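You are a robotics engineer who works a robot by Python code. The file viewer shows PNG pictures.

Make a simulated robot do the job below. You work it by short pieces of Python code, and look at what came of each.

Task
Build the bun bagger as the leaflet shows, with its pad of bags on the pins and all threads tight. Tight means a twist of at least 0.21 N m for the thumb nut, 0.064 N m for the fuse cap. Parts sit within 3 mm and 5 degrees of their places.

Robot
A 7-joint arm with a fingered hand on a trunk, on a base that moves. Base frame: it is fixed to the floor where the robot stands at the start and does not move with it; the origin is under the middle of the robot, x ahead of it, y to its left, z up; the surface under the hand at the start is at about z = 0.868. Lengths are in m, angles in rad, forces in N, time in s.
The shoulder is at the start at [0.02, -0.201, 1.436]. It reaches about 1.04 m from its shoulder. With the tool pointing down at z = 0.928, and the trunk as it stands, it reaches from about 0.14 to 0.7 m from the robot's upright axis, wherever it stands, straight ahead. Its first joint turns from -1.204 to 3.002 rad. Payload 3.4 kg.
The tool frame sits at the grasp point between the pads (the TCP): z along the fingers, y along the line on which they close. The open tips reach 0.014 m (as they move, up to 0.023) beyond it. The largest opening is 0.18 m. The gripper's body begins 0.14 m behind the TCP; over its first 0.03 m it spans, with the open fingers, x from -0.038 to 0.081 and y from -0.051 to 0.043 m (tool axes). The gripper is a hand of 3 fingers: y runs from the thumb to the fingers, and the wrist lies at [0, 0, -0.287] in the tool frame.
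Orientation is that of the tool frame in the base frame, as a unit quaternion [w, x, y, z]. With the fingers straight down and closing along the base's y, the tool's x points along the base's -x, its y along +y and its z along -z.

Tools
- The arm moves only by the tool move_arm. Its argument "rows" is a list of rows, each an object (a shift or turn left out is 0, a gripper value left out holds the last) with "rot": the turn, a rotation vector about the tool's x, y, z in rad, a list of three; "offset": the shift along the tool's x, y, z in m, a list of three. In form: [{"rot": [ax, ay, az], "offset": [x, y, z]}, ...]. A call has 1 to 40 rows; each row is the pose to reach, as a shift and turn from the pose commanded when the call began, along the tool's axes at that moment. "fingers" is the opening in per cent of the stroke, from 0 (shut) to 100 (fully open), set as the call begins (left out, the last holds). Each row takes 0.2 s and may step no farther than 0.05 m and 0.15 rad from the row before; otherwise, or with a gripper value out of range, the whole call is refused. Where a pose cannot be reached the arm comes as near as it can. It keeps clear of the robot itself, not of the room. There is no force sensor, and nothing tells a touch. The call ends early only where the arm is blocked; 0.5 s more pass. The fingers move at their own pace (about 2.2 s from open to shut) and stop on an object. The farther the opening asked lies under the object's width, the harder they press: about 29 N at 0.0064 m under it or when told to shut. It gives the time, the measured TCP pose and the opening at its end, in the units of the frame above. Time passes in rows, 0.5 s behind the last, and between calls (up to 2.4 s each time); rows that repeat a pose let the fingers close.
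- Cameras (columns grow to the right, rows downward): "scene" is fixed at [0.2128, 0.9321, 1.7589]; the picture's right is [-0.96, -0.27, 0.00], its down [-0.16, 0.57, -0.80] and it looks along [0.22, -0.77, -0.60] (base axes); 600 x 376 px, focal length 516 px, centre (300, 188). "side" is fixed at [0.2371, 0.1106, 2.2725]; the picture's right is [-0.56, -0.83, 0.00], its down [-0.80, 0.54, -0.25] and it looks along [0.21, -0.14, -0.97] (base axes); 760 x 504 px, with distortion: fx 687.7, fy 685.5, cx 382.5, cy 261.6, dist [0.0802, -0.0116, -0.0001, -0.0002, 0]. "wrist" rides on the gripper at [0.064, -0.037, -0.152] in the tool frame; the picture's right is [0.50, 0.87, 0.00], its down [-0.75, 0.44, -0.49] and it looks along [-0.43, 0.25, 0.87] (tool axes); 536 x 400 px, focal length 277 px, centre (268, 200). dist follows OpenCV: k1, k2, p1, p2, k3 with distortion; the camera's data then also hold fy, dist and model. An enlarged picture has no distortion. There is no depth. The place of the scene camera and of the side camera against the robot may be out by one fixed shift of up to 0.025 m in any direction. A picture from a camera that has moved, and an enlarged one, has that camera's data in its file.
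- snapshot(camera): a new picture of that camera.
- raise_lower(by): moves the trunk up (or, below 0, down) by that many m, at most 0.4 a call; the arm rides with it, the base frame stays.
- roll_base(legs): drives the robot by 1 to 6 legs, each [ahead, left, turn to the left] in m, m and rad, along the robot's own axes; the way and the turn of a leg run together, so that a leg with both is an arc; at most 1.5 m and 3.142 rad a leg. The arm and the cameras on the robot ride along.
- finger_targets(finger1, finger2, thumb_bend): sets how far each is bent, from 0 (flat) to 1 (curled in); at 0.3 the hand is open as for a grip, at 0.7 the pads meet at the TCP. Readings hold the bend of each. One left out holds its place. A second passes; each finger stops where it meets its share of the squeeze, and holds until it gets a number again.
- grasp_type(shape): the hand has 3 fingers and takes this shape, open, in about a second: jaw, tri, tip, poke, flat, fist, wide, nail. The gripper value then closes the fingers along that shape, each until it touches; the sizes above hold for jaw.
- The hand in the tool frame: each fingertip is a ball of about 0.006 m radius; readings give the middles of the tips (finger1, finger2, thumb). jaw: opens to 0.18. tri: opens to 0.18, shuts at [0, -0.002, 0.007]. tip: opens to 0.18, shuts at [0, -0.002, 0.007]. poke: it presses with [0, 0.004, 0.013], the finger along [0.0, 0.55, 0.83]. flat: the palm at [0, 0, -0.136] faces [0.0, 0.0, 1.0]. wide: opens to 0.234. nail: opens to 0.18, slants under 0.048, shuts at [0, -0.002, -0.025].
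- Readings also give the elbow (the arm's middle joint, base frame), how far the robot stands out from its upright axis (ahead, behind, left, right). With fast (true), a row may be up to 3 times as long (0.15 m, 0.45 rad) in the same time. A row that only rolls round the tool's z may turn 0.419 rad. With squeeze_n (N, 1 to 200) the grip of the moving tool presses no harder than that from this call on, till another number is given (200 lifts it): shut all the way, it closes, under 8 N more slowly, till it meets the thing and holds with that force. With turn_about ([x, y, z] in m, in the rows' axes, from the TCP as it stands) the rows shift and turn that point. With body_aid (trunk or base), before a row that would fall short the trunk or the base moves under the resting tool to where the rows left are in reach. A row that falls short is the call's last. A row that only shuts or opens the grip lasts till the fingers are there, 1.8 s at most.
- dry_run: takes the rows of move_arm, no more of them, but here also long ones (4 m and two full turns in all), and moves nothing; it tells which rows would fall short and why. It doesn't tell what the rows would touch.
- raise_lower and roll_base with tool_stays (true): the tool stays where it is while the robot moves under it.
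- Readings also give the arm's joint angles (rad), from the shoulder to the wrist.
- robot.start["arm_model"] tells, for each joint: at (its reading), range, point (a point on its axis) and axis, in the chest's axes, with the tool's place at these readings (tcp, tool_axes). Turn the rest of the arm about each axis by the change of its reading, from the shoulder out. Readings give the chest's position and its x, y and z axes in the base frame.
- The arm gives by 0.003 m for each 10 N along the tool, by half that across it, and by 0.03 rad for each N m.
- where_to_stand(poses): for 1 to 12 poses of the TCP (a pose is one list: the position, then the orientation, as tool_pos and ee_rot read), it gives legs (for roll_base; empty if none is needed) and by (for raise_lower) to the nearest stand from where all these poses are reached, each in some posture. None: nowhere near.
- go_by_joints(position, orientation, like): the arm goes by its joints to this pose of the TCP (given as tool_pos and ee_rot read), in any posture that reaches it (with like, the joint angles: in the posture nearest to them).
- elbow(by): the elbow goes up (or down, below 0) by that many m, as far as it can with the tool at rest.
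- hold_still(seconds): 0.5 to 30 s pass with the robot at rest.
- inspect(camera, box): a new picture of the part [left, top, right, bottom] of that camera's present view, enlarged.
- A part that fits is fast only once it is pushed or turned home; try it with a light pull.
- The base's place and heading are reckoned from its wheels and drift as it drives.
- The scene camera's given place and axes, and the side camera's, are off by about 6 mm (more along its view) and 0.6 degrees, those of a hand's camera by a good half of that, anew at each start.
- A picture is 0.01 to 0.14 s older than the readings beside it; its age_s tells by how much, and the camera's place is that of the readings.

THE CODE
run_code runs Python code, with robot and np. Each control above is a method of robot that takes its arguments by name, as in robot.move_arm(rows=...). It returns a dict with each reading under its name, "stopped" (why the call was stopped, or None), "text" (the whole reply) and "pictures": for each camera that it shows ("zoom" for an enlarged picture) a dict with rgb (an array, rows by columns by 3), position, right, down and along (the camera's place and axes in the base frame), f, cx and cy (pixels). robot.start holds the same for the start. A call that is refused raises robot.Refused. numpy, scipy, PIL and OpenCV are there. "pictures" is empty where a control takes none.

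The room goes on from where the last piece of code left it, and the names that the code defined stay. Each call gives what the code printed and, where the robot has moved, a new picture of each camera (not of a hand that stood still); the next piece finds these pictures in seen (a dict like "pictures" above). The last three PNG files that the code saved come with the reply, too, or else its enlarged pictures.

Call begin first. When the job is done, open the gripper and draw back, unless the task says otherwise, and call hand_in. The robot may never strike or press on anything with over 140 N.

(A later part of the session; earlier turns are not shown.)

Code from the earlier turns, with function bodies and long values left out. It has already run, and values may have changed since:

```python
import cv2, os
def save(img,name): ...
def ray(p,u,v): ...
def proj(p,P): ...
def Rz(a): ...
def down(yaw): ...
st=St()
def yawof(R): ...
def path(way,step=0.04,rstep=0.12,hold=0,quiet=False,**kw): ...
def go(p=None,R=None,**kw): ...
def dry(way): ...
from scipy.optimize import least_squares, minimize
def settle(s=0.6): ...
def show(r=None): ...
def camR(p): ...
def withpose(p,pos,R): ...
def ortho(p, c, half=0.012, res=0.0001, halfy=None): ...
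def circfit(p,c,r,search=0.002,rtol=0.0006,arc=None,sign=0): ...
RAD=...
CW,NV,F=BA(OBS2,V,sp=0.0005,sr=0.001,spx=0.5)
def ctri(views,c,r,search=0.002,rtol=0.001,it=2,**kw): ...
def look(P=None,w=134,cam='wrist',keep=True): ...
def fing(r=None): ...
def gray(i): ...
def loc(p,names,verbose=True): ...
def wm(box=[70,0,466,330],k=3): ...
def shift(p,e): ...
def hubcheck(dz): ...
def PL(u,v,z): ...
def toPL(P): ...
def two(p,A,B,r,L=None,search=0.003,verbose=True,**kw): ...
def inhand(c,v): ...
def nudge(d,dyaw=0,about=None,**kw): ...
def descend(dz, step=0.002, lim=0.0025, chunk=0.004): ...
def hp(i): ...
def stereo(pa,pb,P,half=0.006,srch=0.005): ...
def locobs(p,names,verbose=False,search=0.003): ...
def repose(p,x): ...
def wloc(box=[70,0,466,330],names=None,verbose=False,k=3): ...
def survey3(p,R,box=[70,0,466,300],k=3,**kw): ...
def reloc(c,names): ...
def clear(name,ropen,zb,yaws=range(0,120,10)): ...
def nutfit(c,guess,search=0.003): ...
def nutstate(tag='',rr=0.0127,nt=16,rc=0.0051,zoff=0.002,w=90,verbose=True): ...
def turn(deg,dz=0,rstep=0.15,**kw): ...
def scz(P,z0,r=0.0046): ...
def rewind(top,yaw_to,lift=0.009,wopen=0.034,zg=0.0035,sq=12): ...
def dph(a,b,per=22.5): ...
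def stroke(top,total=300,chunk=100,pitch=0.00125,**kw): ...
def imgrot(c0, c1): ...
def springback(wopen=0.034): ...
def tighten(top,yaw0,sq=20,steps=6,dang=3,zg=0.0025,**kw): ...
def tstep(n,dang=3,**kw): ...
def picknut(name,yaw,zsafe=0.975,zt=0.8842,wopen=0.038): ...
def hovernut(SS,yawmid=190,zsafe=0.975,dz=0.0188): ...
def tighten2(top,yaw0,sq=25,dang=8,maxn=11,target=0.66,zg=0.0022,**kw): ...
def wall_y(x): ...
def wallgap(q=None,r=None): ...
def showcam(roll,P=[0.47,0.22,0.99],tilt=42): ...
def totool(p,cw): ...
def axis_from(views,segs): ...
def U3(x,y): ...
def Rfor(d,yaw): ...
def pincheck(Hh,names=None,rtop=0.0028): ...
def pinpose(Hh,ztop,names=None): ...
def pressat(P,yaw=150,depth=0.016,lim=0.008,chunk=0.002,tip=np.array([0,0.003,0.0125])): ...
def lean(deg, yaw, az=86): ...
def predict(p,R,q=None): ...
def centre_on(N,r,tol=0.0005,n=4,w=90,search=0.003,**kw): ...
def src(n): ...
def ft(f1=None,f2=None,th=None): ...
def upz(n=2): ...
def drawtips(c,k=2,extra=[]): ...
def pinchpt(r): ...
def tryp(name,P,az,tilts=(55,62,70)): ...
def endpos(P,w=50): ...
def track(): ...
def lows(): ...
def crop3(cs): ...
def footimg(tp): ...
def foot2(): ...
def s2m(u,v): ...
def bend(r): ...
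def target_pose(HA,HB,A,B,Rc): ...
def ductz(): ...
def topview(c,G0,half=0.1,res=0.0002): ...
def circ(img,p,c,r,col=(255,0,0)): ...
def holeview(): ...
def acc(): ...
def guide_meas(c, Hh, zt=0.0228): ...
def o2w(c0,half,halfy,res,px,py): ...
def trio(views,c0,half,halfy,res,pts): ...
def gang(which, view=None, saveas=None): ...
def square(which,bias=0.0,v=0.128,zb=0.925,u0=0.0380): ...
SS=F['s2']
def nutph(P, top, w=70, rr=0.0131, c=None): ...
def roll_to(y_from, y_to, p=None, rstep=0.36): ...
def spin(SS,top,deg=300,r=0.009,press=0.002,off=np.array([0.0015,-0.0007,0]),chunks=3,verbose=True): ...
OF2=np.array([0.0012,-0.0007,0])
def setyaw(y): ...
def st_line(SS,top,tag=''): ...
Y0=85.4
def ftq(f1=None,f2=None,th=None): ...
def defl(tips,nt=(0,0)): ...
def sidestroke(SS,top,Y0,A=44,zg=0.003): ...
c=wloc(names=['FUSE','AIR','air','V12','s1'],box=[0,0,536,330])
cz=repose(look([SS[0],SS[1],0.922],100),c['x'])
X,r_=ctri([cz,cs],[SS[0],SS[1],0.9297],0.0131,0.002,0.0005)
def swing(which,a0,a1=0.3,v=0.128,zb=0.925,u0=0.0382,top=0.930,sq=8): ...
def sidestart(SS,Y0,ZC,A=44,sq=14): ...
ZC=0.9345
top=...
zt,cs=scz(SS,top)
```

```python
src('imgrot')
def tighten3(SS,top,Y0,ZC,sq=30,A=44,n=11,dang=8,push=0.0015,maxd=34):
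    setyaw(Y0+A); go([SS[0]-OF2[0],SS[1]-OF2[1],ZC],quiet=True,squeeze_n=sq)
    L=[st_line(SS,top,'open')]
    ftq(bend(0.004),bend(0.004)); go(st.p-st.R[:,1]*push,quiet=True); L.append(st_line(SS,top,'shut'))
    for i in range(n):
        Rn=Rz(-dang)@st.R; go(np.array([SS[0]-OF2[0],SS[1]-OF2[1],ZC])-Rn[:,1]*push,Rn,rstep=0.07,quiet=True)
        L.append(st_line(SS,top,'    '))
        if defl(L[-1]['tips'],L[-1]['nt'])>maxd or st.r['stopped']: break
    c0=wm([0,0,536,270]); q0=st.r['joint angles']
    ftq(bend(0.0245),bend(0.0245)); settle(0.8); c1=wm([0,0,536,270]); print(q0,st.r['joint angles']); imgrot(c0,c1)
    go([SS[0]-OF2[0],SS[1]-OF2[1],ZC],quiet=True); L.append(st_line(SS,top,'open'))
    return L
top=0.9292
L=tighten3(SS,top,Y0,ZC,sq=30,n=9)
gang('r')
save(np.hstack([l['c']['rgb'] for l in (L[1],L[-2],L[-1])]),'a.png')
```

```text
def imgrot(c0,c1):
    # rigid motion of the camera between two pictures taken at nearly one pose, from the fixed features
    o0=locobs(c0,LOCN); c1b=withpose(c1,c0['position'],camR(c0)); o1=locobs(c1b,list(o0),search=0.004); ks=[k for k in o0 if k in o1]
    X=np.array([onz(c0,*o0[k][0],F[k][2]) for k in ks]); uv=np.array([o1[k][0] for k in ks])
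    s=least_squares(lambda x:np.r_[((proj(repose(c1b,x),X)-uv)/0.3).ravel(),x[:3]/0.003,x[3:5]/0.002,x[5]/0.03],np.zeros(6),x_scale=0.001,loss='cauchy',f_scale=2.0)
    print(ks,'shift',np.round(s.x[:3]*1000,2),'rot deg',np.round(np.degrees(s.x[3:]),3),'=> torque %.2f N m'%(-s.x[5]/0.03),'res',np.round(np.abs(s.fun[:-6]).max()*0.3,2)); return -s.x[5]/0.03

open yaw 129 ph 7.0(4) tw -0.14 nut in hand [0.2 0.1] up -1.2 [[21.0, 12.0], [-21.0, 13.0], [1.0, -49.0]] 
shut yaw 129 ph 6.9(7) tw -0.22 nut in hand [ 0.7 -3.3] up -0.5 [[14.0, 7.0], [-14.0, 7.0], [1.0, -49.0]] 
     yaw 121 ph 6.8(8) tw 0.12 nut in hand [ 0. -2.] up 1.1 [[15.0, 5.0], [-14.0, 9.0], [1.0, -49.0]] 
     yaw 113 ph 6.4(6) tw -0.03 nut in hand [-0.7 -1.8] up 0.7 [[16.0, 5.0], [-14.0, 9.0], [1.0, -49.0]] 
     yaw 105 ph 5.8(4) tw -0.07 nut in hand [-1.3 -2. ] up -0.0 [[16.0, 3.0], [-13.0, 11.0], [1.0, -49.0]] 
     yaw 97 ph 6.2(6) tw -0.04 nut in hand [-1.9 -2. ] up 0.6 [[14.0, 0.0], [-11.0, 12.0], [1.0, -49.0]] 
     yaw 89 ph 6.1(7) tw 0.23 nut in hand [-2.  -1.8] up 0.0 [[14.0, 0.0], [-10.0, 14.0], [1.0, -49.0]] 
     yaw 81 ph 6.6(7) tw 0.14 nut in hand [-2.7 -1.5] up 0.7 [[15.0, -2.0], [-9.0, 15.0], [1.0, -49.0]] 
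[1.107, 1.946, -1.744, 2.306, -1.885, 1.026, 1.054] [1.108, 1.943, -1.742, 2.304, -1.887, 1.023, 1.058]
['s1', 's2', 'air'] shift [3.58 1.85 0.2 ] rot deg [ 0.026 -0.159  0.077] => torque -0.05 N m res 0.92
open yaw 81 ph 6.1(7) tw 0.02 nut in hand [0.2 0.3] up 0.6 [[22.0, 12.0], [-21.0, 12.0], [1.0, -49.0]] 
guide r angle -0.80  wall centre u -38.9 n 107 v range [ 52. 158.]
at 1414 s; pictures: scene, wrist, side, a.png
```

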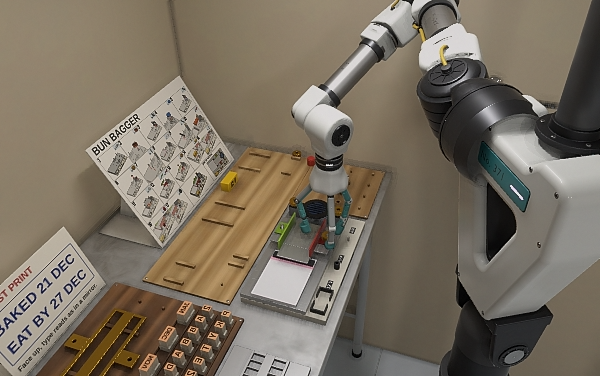

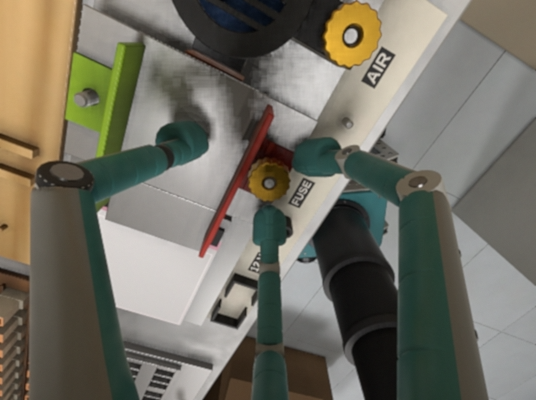

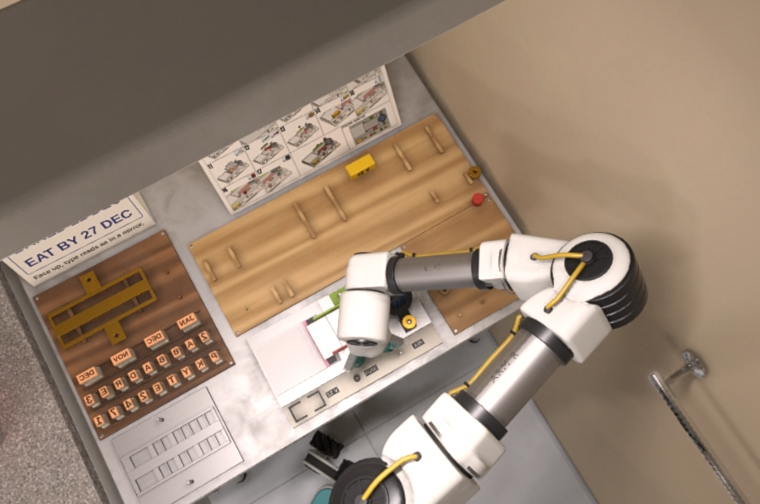

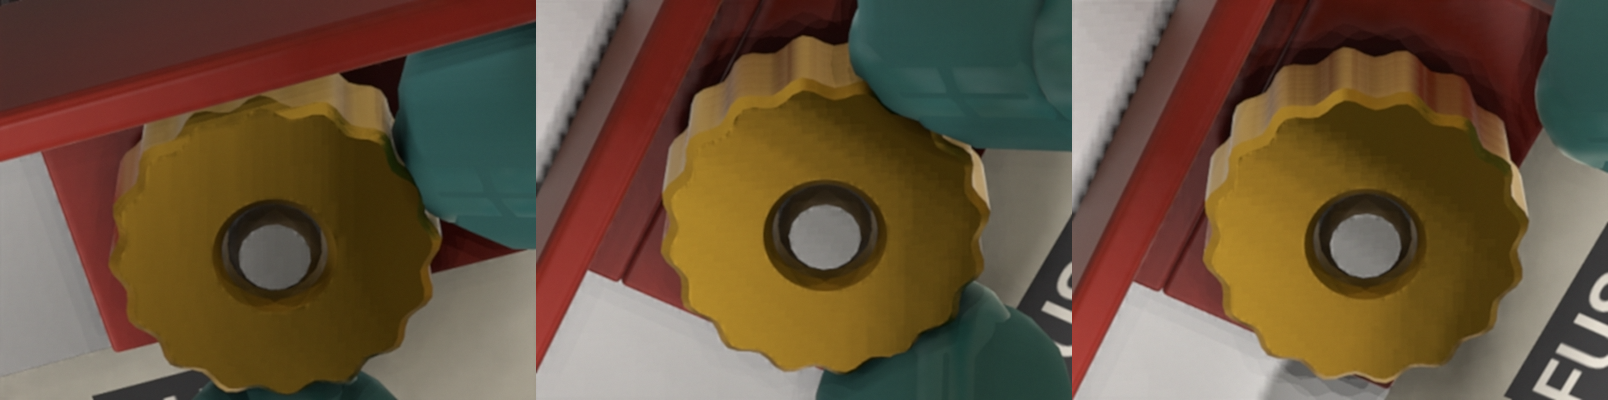

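```python
def flowrot(c0,c1,verbose=True):
    g0=cv2.cvtColor(c0['rgb'],cv2.COLOR_RGB2GRAY); g1=cv2.cvtColor(c1['rgb'],cv2.COLOR_RGB2GRAY)
    def teal(c):
        im=c['rgb'].astype(float); m=((im[...,1]>im[...,0]*1.25+4)&(im[...,2]>im[...,0]*1.15+4)).astype(np.uint8)
        return cv2.dilate(cv2.morphologyEx(m,cv2.MORPH_OPEN,np.ones((5,5))),np.ones((41,41)))
    mask=((teal(c0)|teal(c1))==0).astype(np.uint8)
    def hp(g): f=np.log(g.astype(np.float32)+10); return np.clip(128+160*(f-cv2.GaussianBlur(f,(0,0),6)),0,255).astype(np.uint8)
    g0,g1=hp(g0),hp(g1)
    p0=cv2.goodFeaturesToTrack(g0,500,0.03,12,mask=mask,blockSize=7)
    p1,ok,_=cv2.calcOpticalFlowPyrLK(g0,g1,p0,None,winSize=(17,17),maxLevel=3); pb,ok2,_=cv2.calcOpticalFlowPyrLK(g1,g0,p1,None,winSize=(17,17),maxLevel=3)
    k=(ok[:,0]>0)&(ok2[:,0]>0)&(np.linalg.norm(pb-p0,axis=2)[:,0]<0.15); p0=p0[k,0]+0.5; p1=p1[k,0]+0.5
    o=np.array(c0['position']); D=np.array([ray(c0,*p)[1] for p in p0]); k=D[:,2]<-0.25; D=D[k]; p0=p0[k]; p1=p1[k]
    Xa=o+D*((0.895-o[2])/D[:,2])[:,None]; floor=(Xa[:,0]<0.325)
    z0=np.where(floor,0.1,0.895); sg=np.where(floor,0.9,0.5)   # inverse depth prior (1/m)
    w0=D[:,2]/(z0-o[2]); cb=withpose(c1,c0['position'],camR(c0))
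    def res(x,full=False):
        cc=repose(cb,x); a=proj(cc,o+D/w0[:,None]); b=proj(cc,o+D/(w0+0.05)[:,None]); J=(b-a)/0.05*sg[:,None]; r=p1-a
        s=0.25; t=(J*r).sum(1)/((J*J).sum(1)+s*s); rr=r-J*t[:,None]; e=np.sqrt((rr**2).sum(1)/s**2+t**2)
        return e if full else np.r_[e,x[:3]/0.01,x[3:]/0.02]
    best=None
    t0=np.array(c1['position'])-o
    for x0 in (np.r_[t0,0,0,0],np.r_[t0,0,0,-0.007],np.r_[t0,0,0,0.007]):
        s=least_squares(res,x0,x_scale=0.001,loss='soft_l1',f_scale=1.0); s=least_squares(res,s.x,x_scale=0.001,loss='cauchy',f_scale=1.0)
        if best is None or s.cost<best.cost: best=s
    x=best.x; e=res(x,True)
    if verbose: print('flow: n %d inl %d floor %d shift'%(len(e),(e<2).sum(),((e<2)&floor).sum()),np.round(x[:3]*1000,2),'rot deg',np.round(np.degrees(x[3:]),3),'=> torque %.2f N m'%(-x[5]/0.03))
    return x
def thumbdrive(SS,top,Y0,ZC,idle=1,sq=40,A=42,n=12,dang=5,push=0.002,twmax=0.62,hover=True):
    P=np.array([SS[0]-OF2[0],SS[1]-OF2[1],ZC])
    if hover:
        go([st.p[0],st.p[1],0.96],step=0.008,quiet=True); y0=yawof(st.R)%360; go([P[0],P[1],0.96],quiet=True,squeeze_n=sq); roll_to(y0,Y0+A)
        ftq(bend(0.058 if idle==1 else 0.029),bend(0.029 if idle==1 else 0.058),bend(0.0245)); go(P,step=0.005,quiet=True)
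    else: setyaw(Y0+A); go(P,quiet=True,squeeze_n=sq)
    settle(0.5); L=[st_line(SS,top,'open')]
    ftq(None,None,bend(0.004)); go(P+st.R[:,1]*push,quiet=True); L.append(st_line(SS,top,'shut'))
    for i in range(n):
        Rn=Rz(-dang)@st.R; go(P+Rn[:,1]*push,Rn,rstep=0.05,quiet=True); L.append(st_line(SS,top,'    '))
        if (L[-1]['tw']+L[-2]['tw'])/2-L[0]['tw']>twmax or st.r['stopped']: break
    c0=wm([0,0,536,400],2)
    ftq(None,None,bend(0.027)); settle(0.8); c1=wm([0,0,536,400],2); flowrot(c0,c1)
    go(P,quiet=True); L.append(st_line(SS,top,'open')); return L,c0,c1
L,c0,c1=thumbdrive(SS,top,205.4,ZC,n=9)
gang('r')
save(np.hstack([l['c']['rgb'] for l in (L[1],L[-2],L[-1])]),'a.png'); save(c0['rgb'],'b.png')
```

```text
open yaw 247 ph 6.2(9) tw -0.29 nut in hand [-0.1 -0.8] up -0.9 [[50.0, 29.0], [-25.0, 15.0], [-1.0, -25.0]] 
shut yaw 247 ph 7.1(8) tw -0.10 nut in hand [-0.9  3.9] up 0.6 [[50.0, 29.0], [-25.0, 15.0], [-0.0, -13.0]] 
     yaw 242 ph 6.8(7) tw -0.07 nut in hand [-0.4  4. ] up 1.2 [[50.0, 29.0], [-25.0, 15.0], [-0.0, -13.0]] 
     yaw 237 ph 6.8(10) tw 0.28 nut in hand [0.9 3.5] up 0.3 [[50.0, 29.0], [-25.0, 15.0], [-0.0, -13.0]] 
     yaw 232 ph 6.8(10) tw -0.03 nut in hand [1.9 3.5] up 1.2 [[50.0, 29.0], [-25.0, 15.0], [-0.0, -13.0]] 
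     yaw 227 ph 6.1(9) tw 0.19 nut in hand [2.6 3.4] up 0.2 [[50.0, 29.0], [-25.0, 15.0], [-0.0, -13.0]] 
     yaw 222 ph 6.0(10) tw 0.44 nut in hand [2.8 3.8] up 1.3 [[50.0, 29.0], [-25.0, 15.0], [-0.0, -13.0]] 
     yaw 217 ph 0.9(10) tw 0.22 nut in hand [3.  3.5] up 0.8 [[50.0, 29.0], [-25.0, 15.0], [-0.0, -13.0]] 
     yaw 212 ph 18.1(10) tw 0.01 nut in hand [3.8 3.4] up -1.0 [[50.0, 29.0], [-25.0, 15.0], [-0.0, -13.0]] 
     yaw 207 ph 15.5(6) tw 0.28 nut in hand [3.1 3.5] up 0.6 [[50.0, 29.0], [-25.0, 15.0], [-0.0, -13.0]] 
     yaw 202 ph 8.6(9) tw 0.30 nut in hand [4.  3.3] up 0.3 [[50.0, 29.0], [-25.0, 15.0], [-0.0, -13.0]] 
flow: n 72 inl 54 floor 1 shift [ 4.82 -3.27 -0.83] rot deg [-0.302 -0.337 -0.228] => torque 0.13 N m
open yaw 202 ph 10.8(5) tw 0.15 nut in hand [ 0.1 -0.3] up 0.3 [[50.0, 29.0], [-25.0, 15.0], [0.0, -30.0]] 
guide r angle -0.94  wall centre u -39.2 n 107 v range [ 52. 158.]
at 1432 s; pictures: scene, wrist, side, a.png, b.png
```

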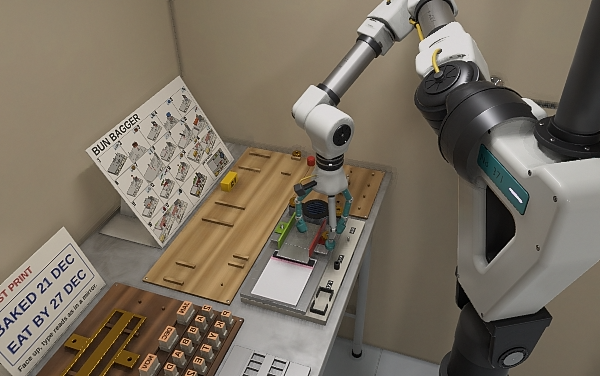

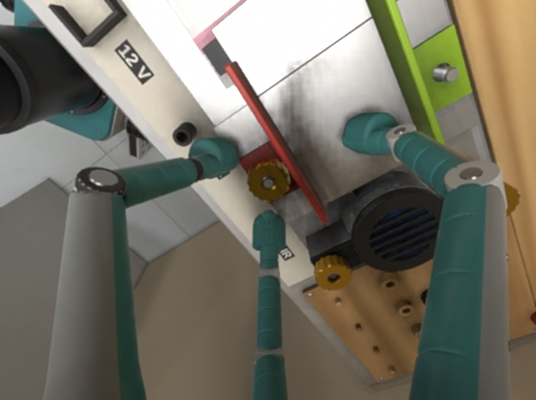

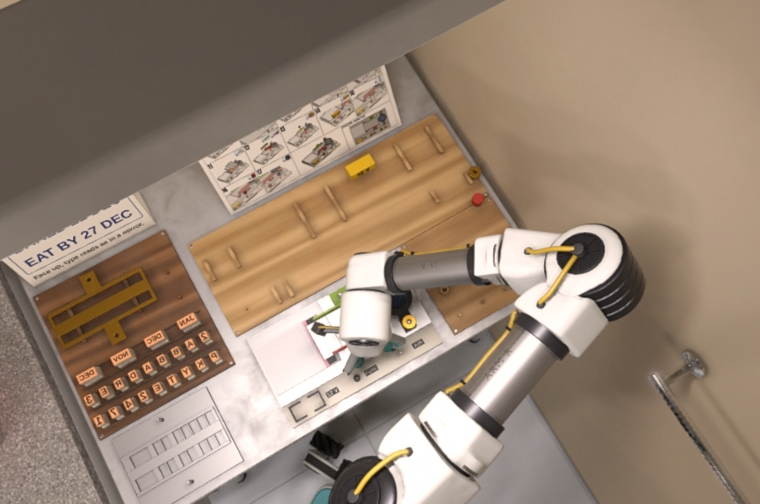

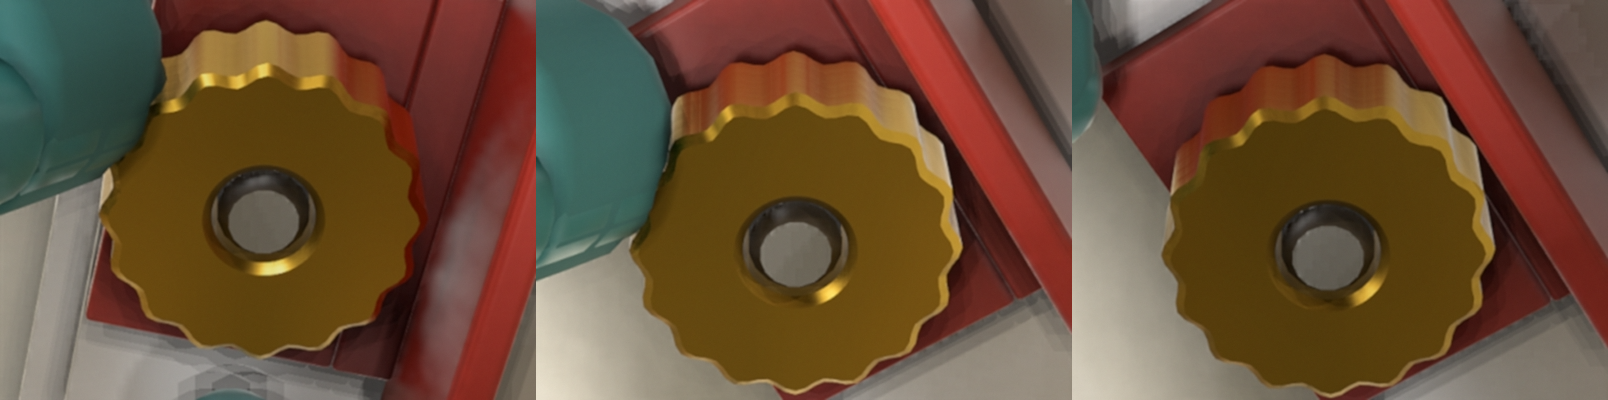

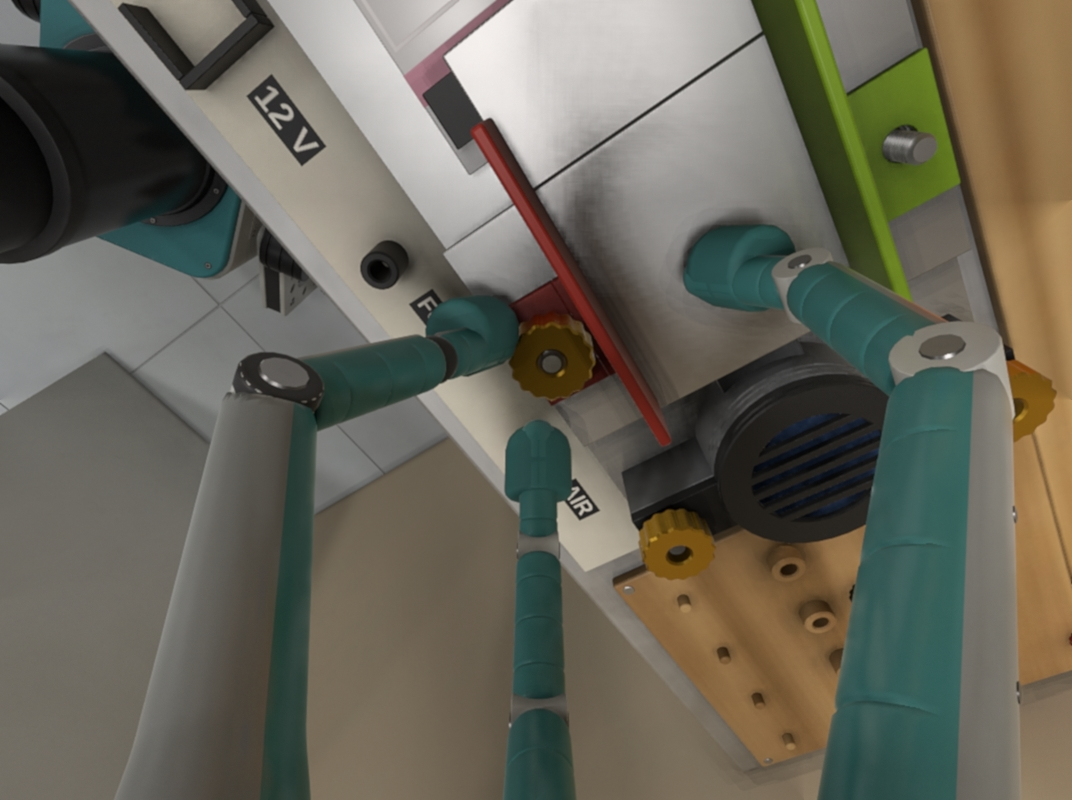

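```python
def tq(l,l0,push):
    d=(l['nt']-l0['nt'])[:2]; Fx=d[0]/0.15; Fy=(d[1]+push*1000)/0.15
    u=l['tips'][2][:2]-l['nt'][:2]; u=u/np.linalg.norm(u)*13; return (u[0]*Fy-u[1]*Fx)/1000,Fx,Fy
def report(L,push):
    l0=dict(nt=(L[0]['nt']+L[-1]['nt'])/2); tot=0
    for a,l in zip(L[:-1],L[1:]):
        tot+=-((l['ph']-a['ph']+14)%22.5-14)
        if l is L[-1]: print('end: nut turned %.1f'%tot)
        else: print('turned %.1f  T %.2f Fx %.0f Fy %.0f  tw %.2f'%(tot,*tq(l,l0,push),l['tw']-(L[0]['tw']+L[-1]['tw'])/2))
report(L,0.002)
L,c0,c1=thumbdrive(SS,top,205.4,ZC,n=11,hover=False,twmax=0.8)
report(L,0.002); gang('r')
save(np.hstack([l['c']['rgb'] for l in (L[1],L[-2],L[-1])]),'a.png')
```

```text
turned -0.9  T -0.06 Fx -6 Fy 43  tw -0.03
turned -0.6  T -0.03 Fx -2 Fy 44  tw -0.00
turned -0.6  T 0.04 Fx 6 Fy 40  tw 0.35
turned -0.6  T 0.09 Fx 13 Fy 40  tw 0.04
turned 0.1  T 0.14 Fx 18 Fy 39  tw 0.26
turned 0.1  T 0.14 Fx 19 Fy 42  tw 0.51
turned 5.3  T 0.15 Fx 20 Fy 40  tw 0.29
turned 10.6  T 0.20 Fx 26 Fy 40  tw 0.08
turned 13.2  T 0.16 Fx 21 Fy 40  tw 0.35
turned 20.1  T 0.21 Fx 27 Fy 39  tw 0.37
end: nut turned 17.9
open yaw 247 ph 8.5(8) tw -0.11 nut in hand [-0.5 -0.3] up 0.5 [[50.0, 29.0], [-25.0, 15.0], [0.0, -30.0]] 
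shut yaw 247 ph 8.7(7) tw -0.18 nut in hand [-0.3  4.4] up 0.7 [[50.0, 29.0], [-25.0, 15.0], [-0.0, -13.0]] 
     yaw 242 ph 8.7(8) tw -0.04 nut in hand [0.5 4.1] up 0.3 [[50.0, 29.0], [-25.0, 15.0], [-0.0, -13.0]] 
     yaw 237 ph 8.9(9) tw 0.29 nut in hand [1.2 3.9] up 0.9 [[50.0, 29.0], [-25.0, 15.0], [-0.0, -13.0]] 
     yaw 232 ph 9.0(10) tw 0.25 nut in hand [3.  3.4] up 0.0 [[50.0, 29.0], [-25.0, 15.0], [-0.0, -13.0]] 
     yaw 227 ph 8.3(8) tw 0.39 nut in hand [3.3 3.5] up 0.5 [[50.0, 29.0], [-25.0, 15.0], [-0.0, -13.0]] 
     yaw 222 ph 6.4(11) tw 0.18 nut in hand [4.2 3.4] up -0.2 [[50.0, 29.0], [-25.0, 15.0], [-0.0, -13.0]] 
     yaw 217 ph 5.0(7) tw 0.40 nut in hand [4.4 3.3] up 0.2 [[50.0, 29.0], [-25.0, 15.0], [-0.0, -13.0]] 
     yaw 212 ph 21.1(6) tw 0.20 nut in hand [4.7 4. ] up 0.3 [[50.0, 29.0], [-25.0, 15.0], [-0.0, -13.0]] 
     yaw 207 ph 14.1(9) tw 0.29 nut in hand [4.9 3.3] up -0.6 [[50.0, 29.0], [-25.0, 15.0], [-0.0, -13.0]] 
     yaw 202 ph 11.6(7) tw 0.38 nut in hand [4.9 3.6] up -0.3 [[50.0, 29.0], [-25.0, 15.0], [-0.0, -13.0]] 
     yaw 197 ph 6.3(8) tw 0.18 nut in hand [4.  3.3] up 0.0 [[50.0, 29.0], [-25.0, 15.0], [-0.0, -13.0]] 
     yaw 192 ph 20.8(9) tw 0.05 nut in hand [4.2 3.2] up -0.4 [[50.0, 29.0], [-25.0, 15.0], [-0.0, -13.0]] 
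flow: n 71 inl 55 floor 2 shift [ 5.02 -5.13 -0.41] rot deg [-0.227 -0.33  -0.276] => torque 0.16 N m
open yaw 192 ph 20.8(6) tw -0.32 nut in hand [-0.6 -0.5] up -0.1 [[50.0, 29.0], [-25.0, 15.0], [0.0, -29.0]] 
turned -0.2  T 0.03 Fx 1 Fy 45  tw 0.04
turned -0.2  T 0.07 Fx 6 Fy 43  tw 0.17
turned -0.4  T 0.11 Fx 12 Fy 42  tw 0.50
turned -0.5  T 0.21 Fx 23 Fy 39  tw 0.46
turned 0.2  T 0.22 Fx 25 Fy 40  tw 0.60
turned 2.1  T 0.27 Fx 32 Fy 39  tw 0.39
turned 3.5  T 0.28 Fx 33 Fy 38  tw 0.61
turned 9.9  T 0.29 Fx 35 Fy 43  tw 0.41
turned 16.8  T 0.31 Fx 36 Fy 38  tw 0.51
turned 19.4  T 0.31 Fx 36 Fy 40  tw 0.59
turned 24.6  T 0.26 Fx 30 Fy 38  tw 0.39
turned 32.7  T 0.28 Fx 32 Fy 37  tw 0.26
end: nut turned 32.6
guide r angle -1.19  wall centre u -39.8 n 98 v range [ 60. 157.]
at 1447 s; pictures: scene, wrist, side, a.png
```

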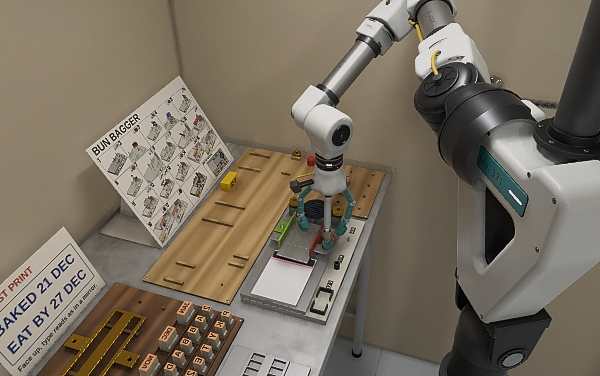

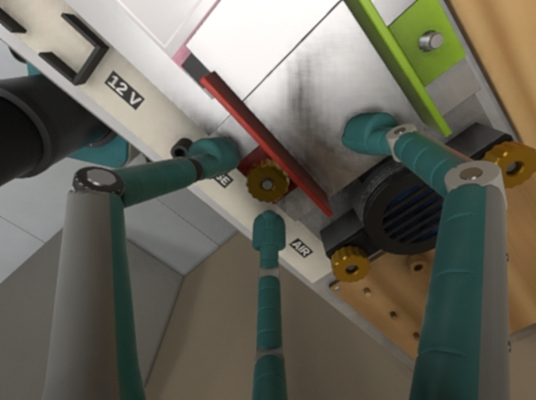

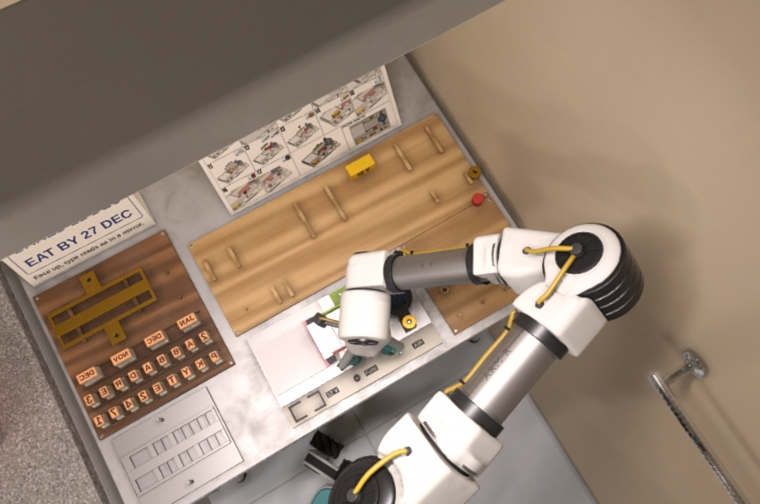

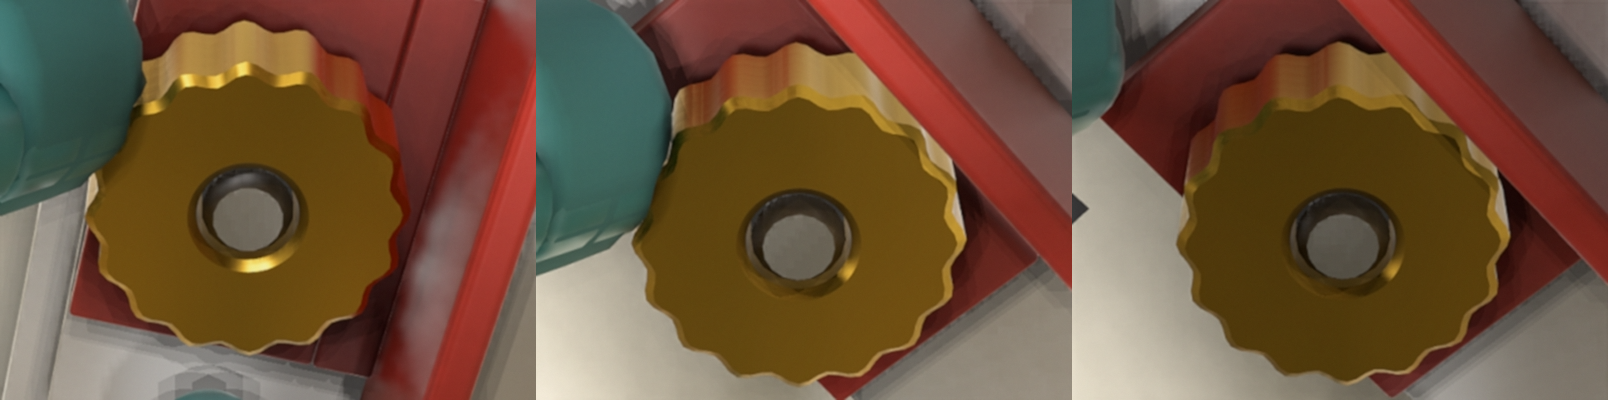

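```python
go(st.p+[0,0,0.03],step=0.006,quiet=True)
go([0.47,-0.03,1.0],quiet=True,fingers=50); settle(0.6)
def machine():
    for n,r in (('s1',0.003),('s2',0.003),('air',RAD['air']),('fuse',0.0034)):
        cs=look(F[n],40,'scene'); X,r_,s_=circfit(cs,F[n],r,0.002,0.0004); print(n,np.round((X-F[n])[:2]*1000,2),'r %.2f s %.2f'%(r_*1000,s_))
machine(); gang('r'); gang('g')
c=wloc(names=['FUSE','AIR','air','V12','s1','s2'],box=[0,0,536,330],verbose=True)
save(ortho(c,np.array([0.474,0.03,0.915]),0.09,0.0002,0.08),'a.png')
```

```text
s1 [ 0.32 -0.24] r 2.99 s 0.99
s2 [-0.11  0.13] r 3.00 s 1.88
air [ 0.25 -1.3 ] r 2.21 s 1.27
fuse [-0.06  0.21] r 3.50 s 1.74
guide r angle -1.02  wall centre u -39.7 n 105 v range [ 52. 158.]
guide g angle 0.21  wall centre u 39.4 n 60 v range [ 52. 155.]
   FUSE [0. 0.] s 0.00 bad
   AIR [0.61 0.06] s 0.87 bad
   air [ 0.58 -0.05] s 1.72 
   V12 [ 0.5 -0.1] s 0.99 
   s1 [ 0.56 -0.09] s 3.03 
   s2 [-3.43  0.67] s 0.71 bad
loc [-0.52  0.1  -0.01] [-0.    0.   -0.01] ['air', 'V12', 's1'] | true tool - cmd [ 0.46 -1.23  0.56] [-0.1   0.03 -0.23]
at 1450 s; pictures: scene, wrist, side, a.png
```

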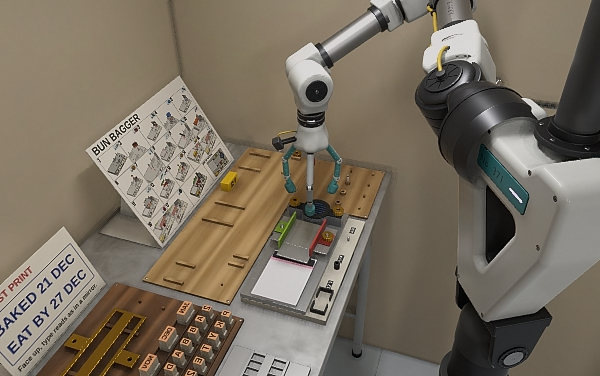

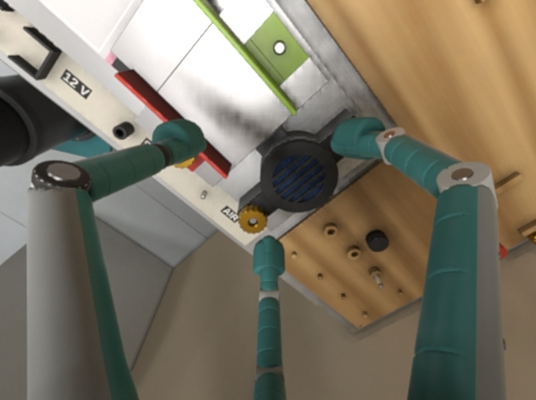

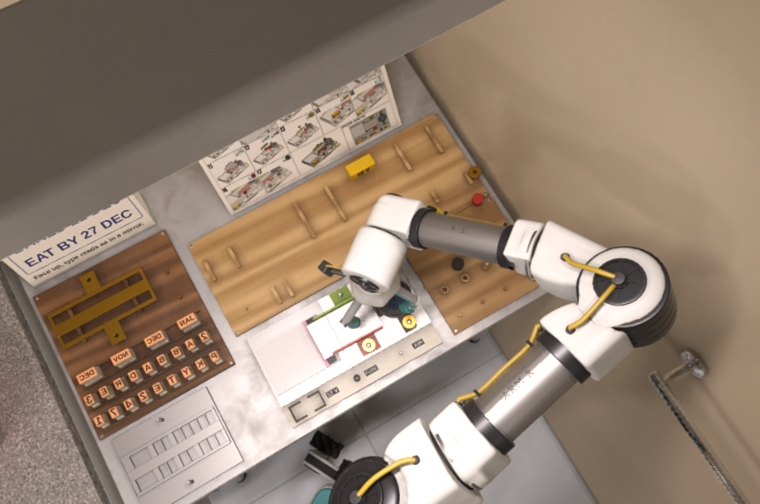

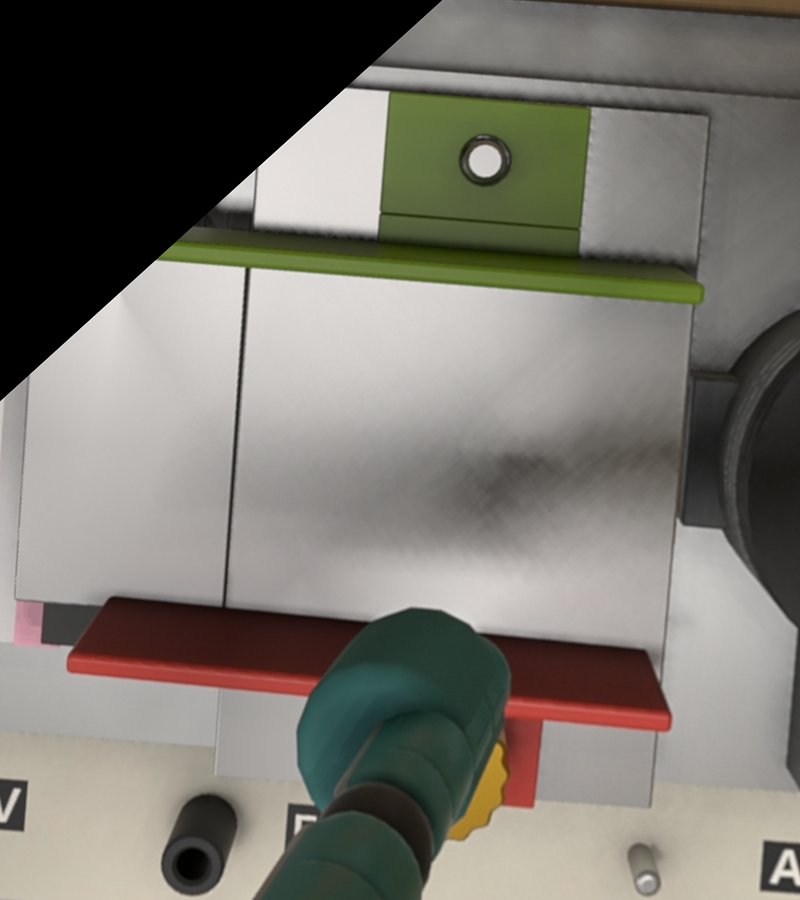

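```python
print([ (np.round(j['range'],2).tolist()) for j in robot.start['arm_model']['joints']] if 'joints' in robot.start['arm_model'] else robot.start['arm_model'])
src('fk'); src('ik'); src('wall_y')
a=look(F['nutA'],40,'scene'); b=look(F['nutA'],70,'side')
save(np.hstack([cv2.resize(a['rgb'],(804,504)),b['rgb']]),'a.png')
q=predict([0.585,-0.275,0.95],down(210))
```

```text
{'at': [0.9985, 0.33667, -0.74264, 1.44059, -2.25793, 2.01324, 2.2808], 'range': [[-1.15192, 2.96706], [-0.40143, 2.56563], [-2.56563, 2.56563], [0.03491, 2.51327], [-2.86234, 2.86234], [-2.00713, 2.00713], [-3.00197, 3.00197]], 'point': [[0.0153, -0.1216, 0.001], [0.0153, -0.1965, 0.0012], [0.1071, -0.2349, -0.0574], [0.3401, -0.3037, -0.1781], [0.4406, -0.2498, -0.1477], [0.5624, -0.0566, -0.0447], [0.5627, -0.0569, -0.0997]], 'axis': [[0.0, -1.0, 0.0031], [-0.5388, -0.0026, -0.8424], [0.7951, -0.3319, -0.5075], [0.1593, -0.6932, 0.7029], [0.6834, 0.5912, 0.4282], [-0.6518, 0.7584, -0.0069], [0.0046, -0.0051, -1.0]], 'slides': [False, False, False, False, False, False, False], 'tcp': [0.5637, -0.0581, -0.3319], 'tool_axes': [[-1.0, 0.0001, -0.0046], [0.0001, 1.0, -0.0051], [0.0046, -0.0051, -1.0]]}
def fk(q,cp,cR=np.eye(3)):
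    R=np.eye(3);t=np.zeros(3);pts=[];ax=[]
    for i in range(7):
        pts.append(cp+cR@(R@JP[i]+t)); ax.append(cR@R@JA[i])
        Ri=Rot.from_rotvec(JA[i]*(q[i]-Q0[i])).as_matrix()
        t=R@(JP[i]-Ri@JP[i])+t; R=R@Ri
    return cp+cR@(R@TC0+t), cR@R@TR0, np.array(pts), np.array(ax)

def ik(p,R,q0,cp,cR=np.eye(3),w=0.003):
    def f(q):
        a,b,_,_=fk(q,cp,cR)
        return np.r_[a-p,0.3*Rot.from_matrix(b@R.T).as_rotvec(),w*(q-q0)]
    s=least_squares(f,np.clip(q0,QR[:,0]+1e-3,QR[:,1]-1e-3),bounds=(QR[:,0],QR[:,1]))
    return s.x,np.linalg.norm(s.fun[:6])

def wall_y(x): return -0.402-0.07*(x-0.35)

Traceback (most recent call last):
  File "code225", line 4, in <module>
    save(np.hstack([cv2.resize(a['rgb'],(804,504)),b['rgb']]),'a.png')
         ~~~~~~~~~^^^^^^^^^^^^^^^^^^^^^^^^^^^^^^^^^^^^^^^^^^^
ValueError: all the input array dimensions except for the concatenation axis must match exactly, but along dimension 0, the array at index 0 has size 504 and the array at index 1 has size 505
at 1450 s; pictures: 4164_zoom.png, 4165_zoom.png
```

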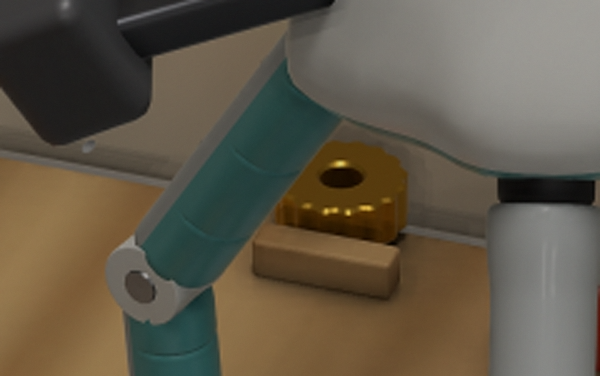

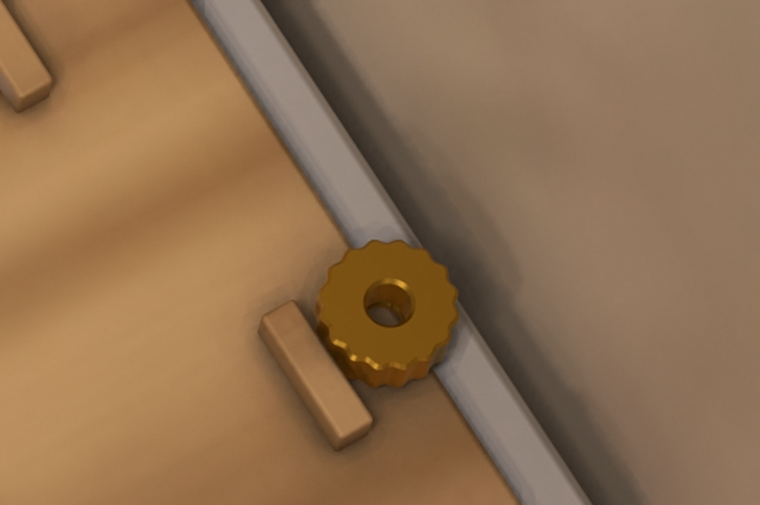

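```python
RA=lean(20,86); NA=F['nutA'].copy(); print(NA)
robot.grasp_type(shape='jaw')
go([0.55,-0.15,0.985],down(150),quiet=True,fingers=25)
go([0.58,-0.26,0.975],lean(12,86),quiet=True); show(); print(wallgap())
pA=NA+RA[:,1]*0.015; q=predict([pA[0],pA[1],0.93],RA); q=predict([pA[0],pA[1],0.884],RA,q)
print(dry([(np.array([pA[0],pA[1],0.93]),RA),(np.array([pA[0],pA[1],0.884]),RA)]))
```

```text
[ 0.60521337 -0.37513488  0.8786584 ]
t 1456.4 p [ 0.579  -0.2605  0.9758] yaw 85.9 z [-0.013 -0.211 -0.978] w 0.0441 err [-1.  -0.5  0.8] rerr [-0.18 -0.09 -0.06] q [ 0.86  1.95 -1.46  1.52 -1.51  1.06  0.16] elb [ 0.28 -0.22  1.45] 
{'house': 0.11, 'elbow': 0.065, 'palm': 0.137, 'cam': 0.098, 'knuck': 0.108}
ik err 0.0001 [ 0.83  1.8  -1.59  1.17 -1.49  0.93 -0.01] {'house': 0.032, 'elbow': 0.075, 'palm': 0.041, 'cam': 0.006, 'knuck': 0.005}
ik err 0.0002 [ 0.8   1.72 -1.67  1.1  -1.43  0.84 -0.01] {'house': 0.032, 'elbow': 0.083, 'palm': 0.041, 'cam': 0.006, 'knuck': 0.005}
every row is in reach
fingertips at the last pose, as now bent (base frame): [[0.574, -0.4, 0.887], [0.576, -0.353, 0.87], [0.618, -0.38, 0.878]]
None
at 1456 s; pictures: scene, wrist, side
```

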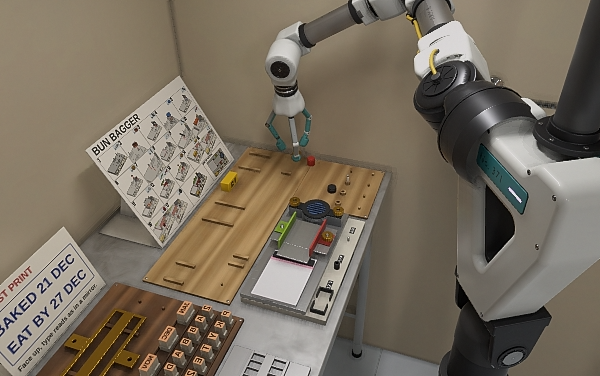

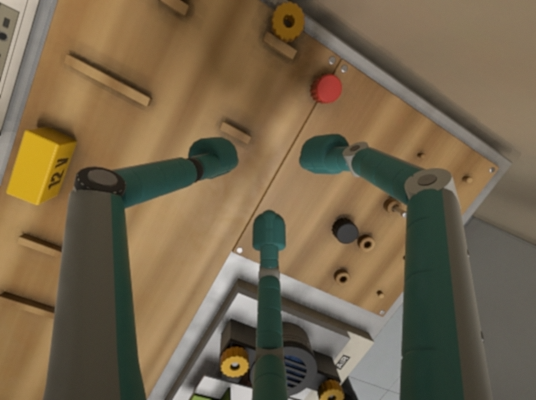

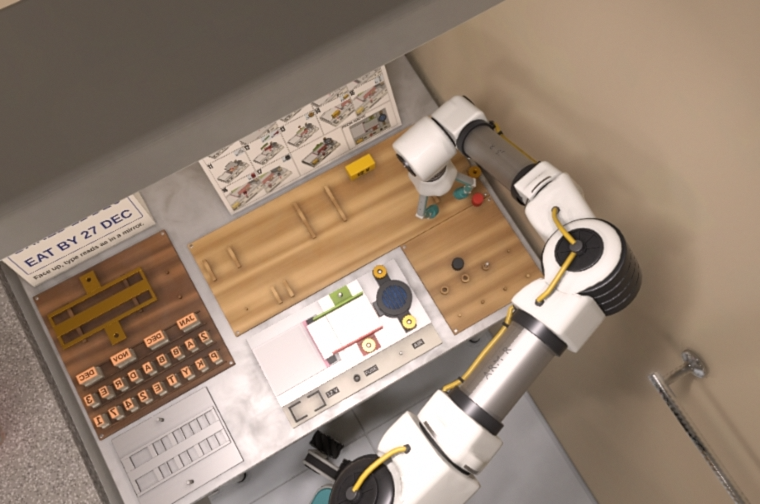

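```python
settle(0.3); v1=wm([160,0,440,200],4)
ftq(bend(0.0075),bend(0.0075),bend(0.043))
go([0.59,-0.345,0.925],RA,step=0.015); settle(0.7); print(wallgap()); fing()
v2=wm([100,0,500,300],3)
X,r_=ctri([v1,v2],[0.6055,-0.3765,0.881],0.0131,0.004,0.0005)
X2,r_=ctri([v1,v2],X,0.005,0.001,0.0004)
c0=np.array([0.605,-0.37,0.8745])
save(np.hstack([ortho(v,c0,0.04,0.0001,0.04) for v in (v1,v2)]),'a.png'); save(v2['rgb'],'b.png')
```

```text
Traceback (most recent call last):
  File "code227", line 1, in <module>
    settle(0.3); v1=wm([160,0,440,200],4)
    ~~~~~~^^^^^
  File "code20", line 3, in settle
    st.r=robot.hold_still(seconds=s); return st.r
         ~~~~~~~~~~~~~~~~^^^^^^^^^^^
Refused: 0.3 is not a number from 0.5 to 30
at 1456 s; pictures: none, as the robot has not moved
```

```python
settle(0.5); v1=wm([160,0,440,200],4)
ftq(bend(0.0075),bend(0.0075),bend(0.043))
go([0.59,-0.345,0.925],RA,step=0.015); settle(0.7); print(wallgap()); fing()
v2=wm([100,0,500,300],3)
X,r_=ctri([v1,v2],[0.6055,-0.3765,0.881],0.0131,0.004,0.0005)
X2,r_=ctri([v1,v2],X,0.005,0.001,0.0004)
c0=np.array([0.605,-0.37,0.8745])
save(np.hstack([ortho(v,c0,0.04,0.0001,0.04) for v in (v1,v2)]),'a.png'); save(v2['rgb'],'b.png')
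```

```text
t 1459.7 p [ 0.59   -0.3467  0.9263] yaw 85.9 z [-0.023 -0.337 -0.941] w 0.0348 err [ 0.  -1.7  1.3] rerr [ 0.27 -0.07 -0.1 ] q [ 0.84  1.83 -1.57  1.28 -1.57  0.95  0.11] elb [ 0.31 -0.21  1.42] 
{'house': 0.061, 'elbow': 0.072, 'palm': 0.07, 'cam': 0.034, 'knuck': 0.035}
w 0.0348 bend [0.69, 0.69, 0.53] tips [[0.0081, 0.0037, 0.0064], [-0.0074, 0.0053, 0.0073], [0.0002, -0.0444, 0.0087]]
[ 0.6042 -0.3749  0.8768] r [13.74, 13.73] [[2.2, 0.4], [-1.9, -0.3]]
[ 0.6038 -0.3753  0.8753] r [4.67, 4.4] [[2.3, 0.4], [-1.9, -0.3]]
at 1460 s; pictures: scene, wrist, side, a.png, b.png
```

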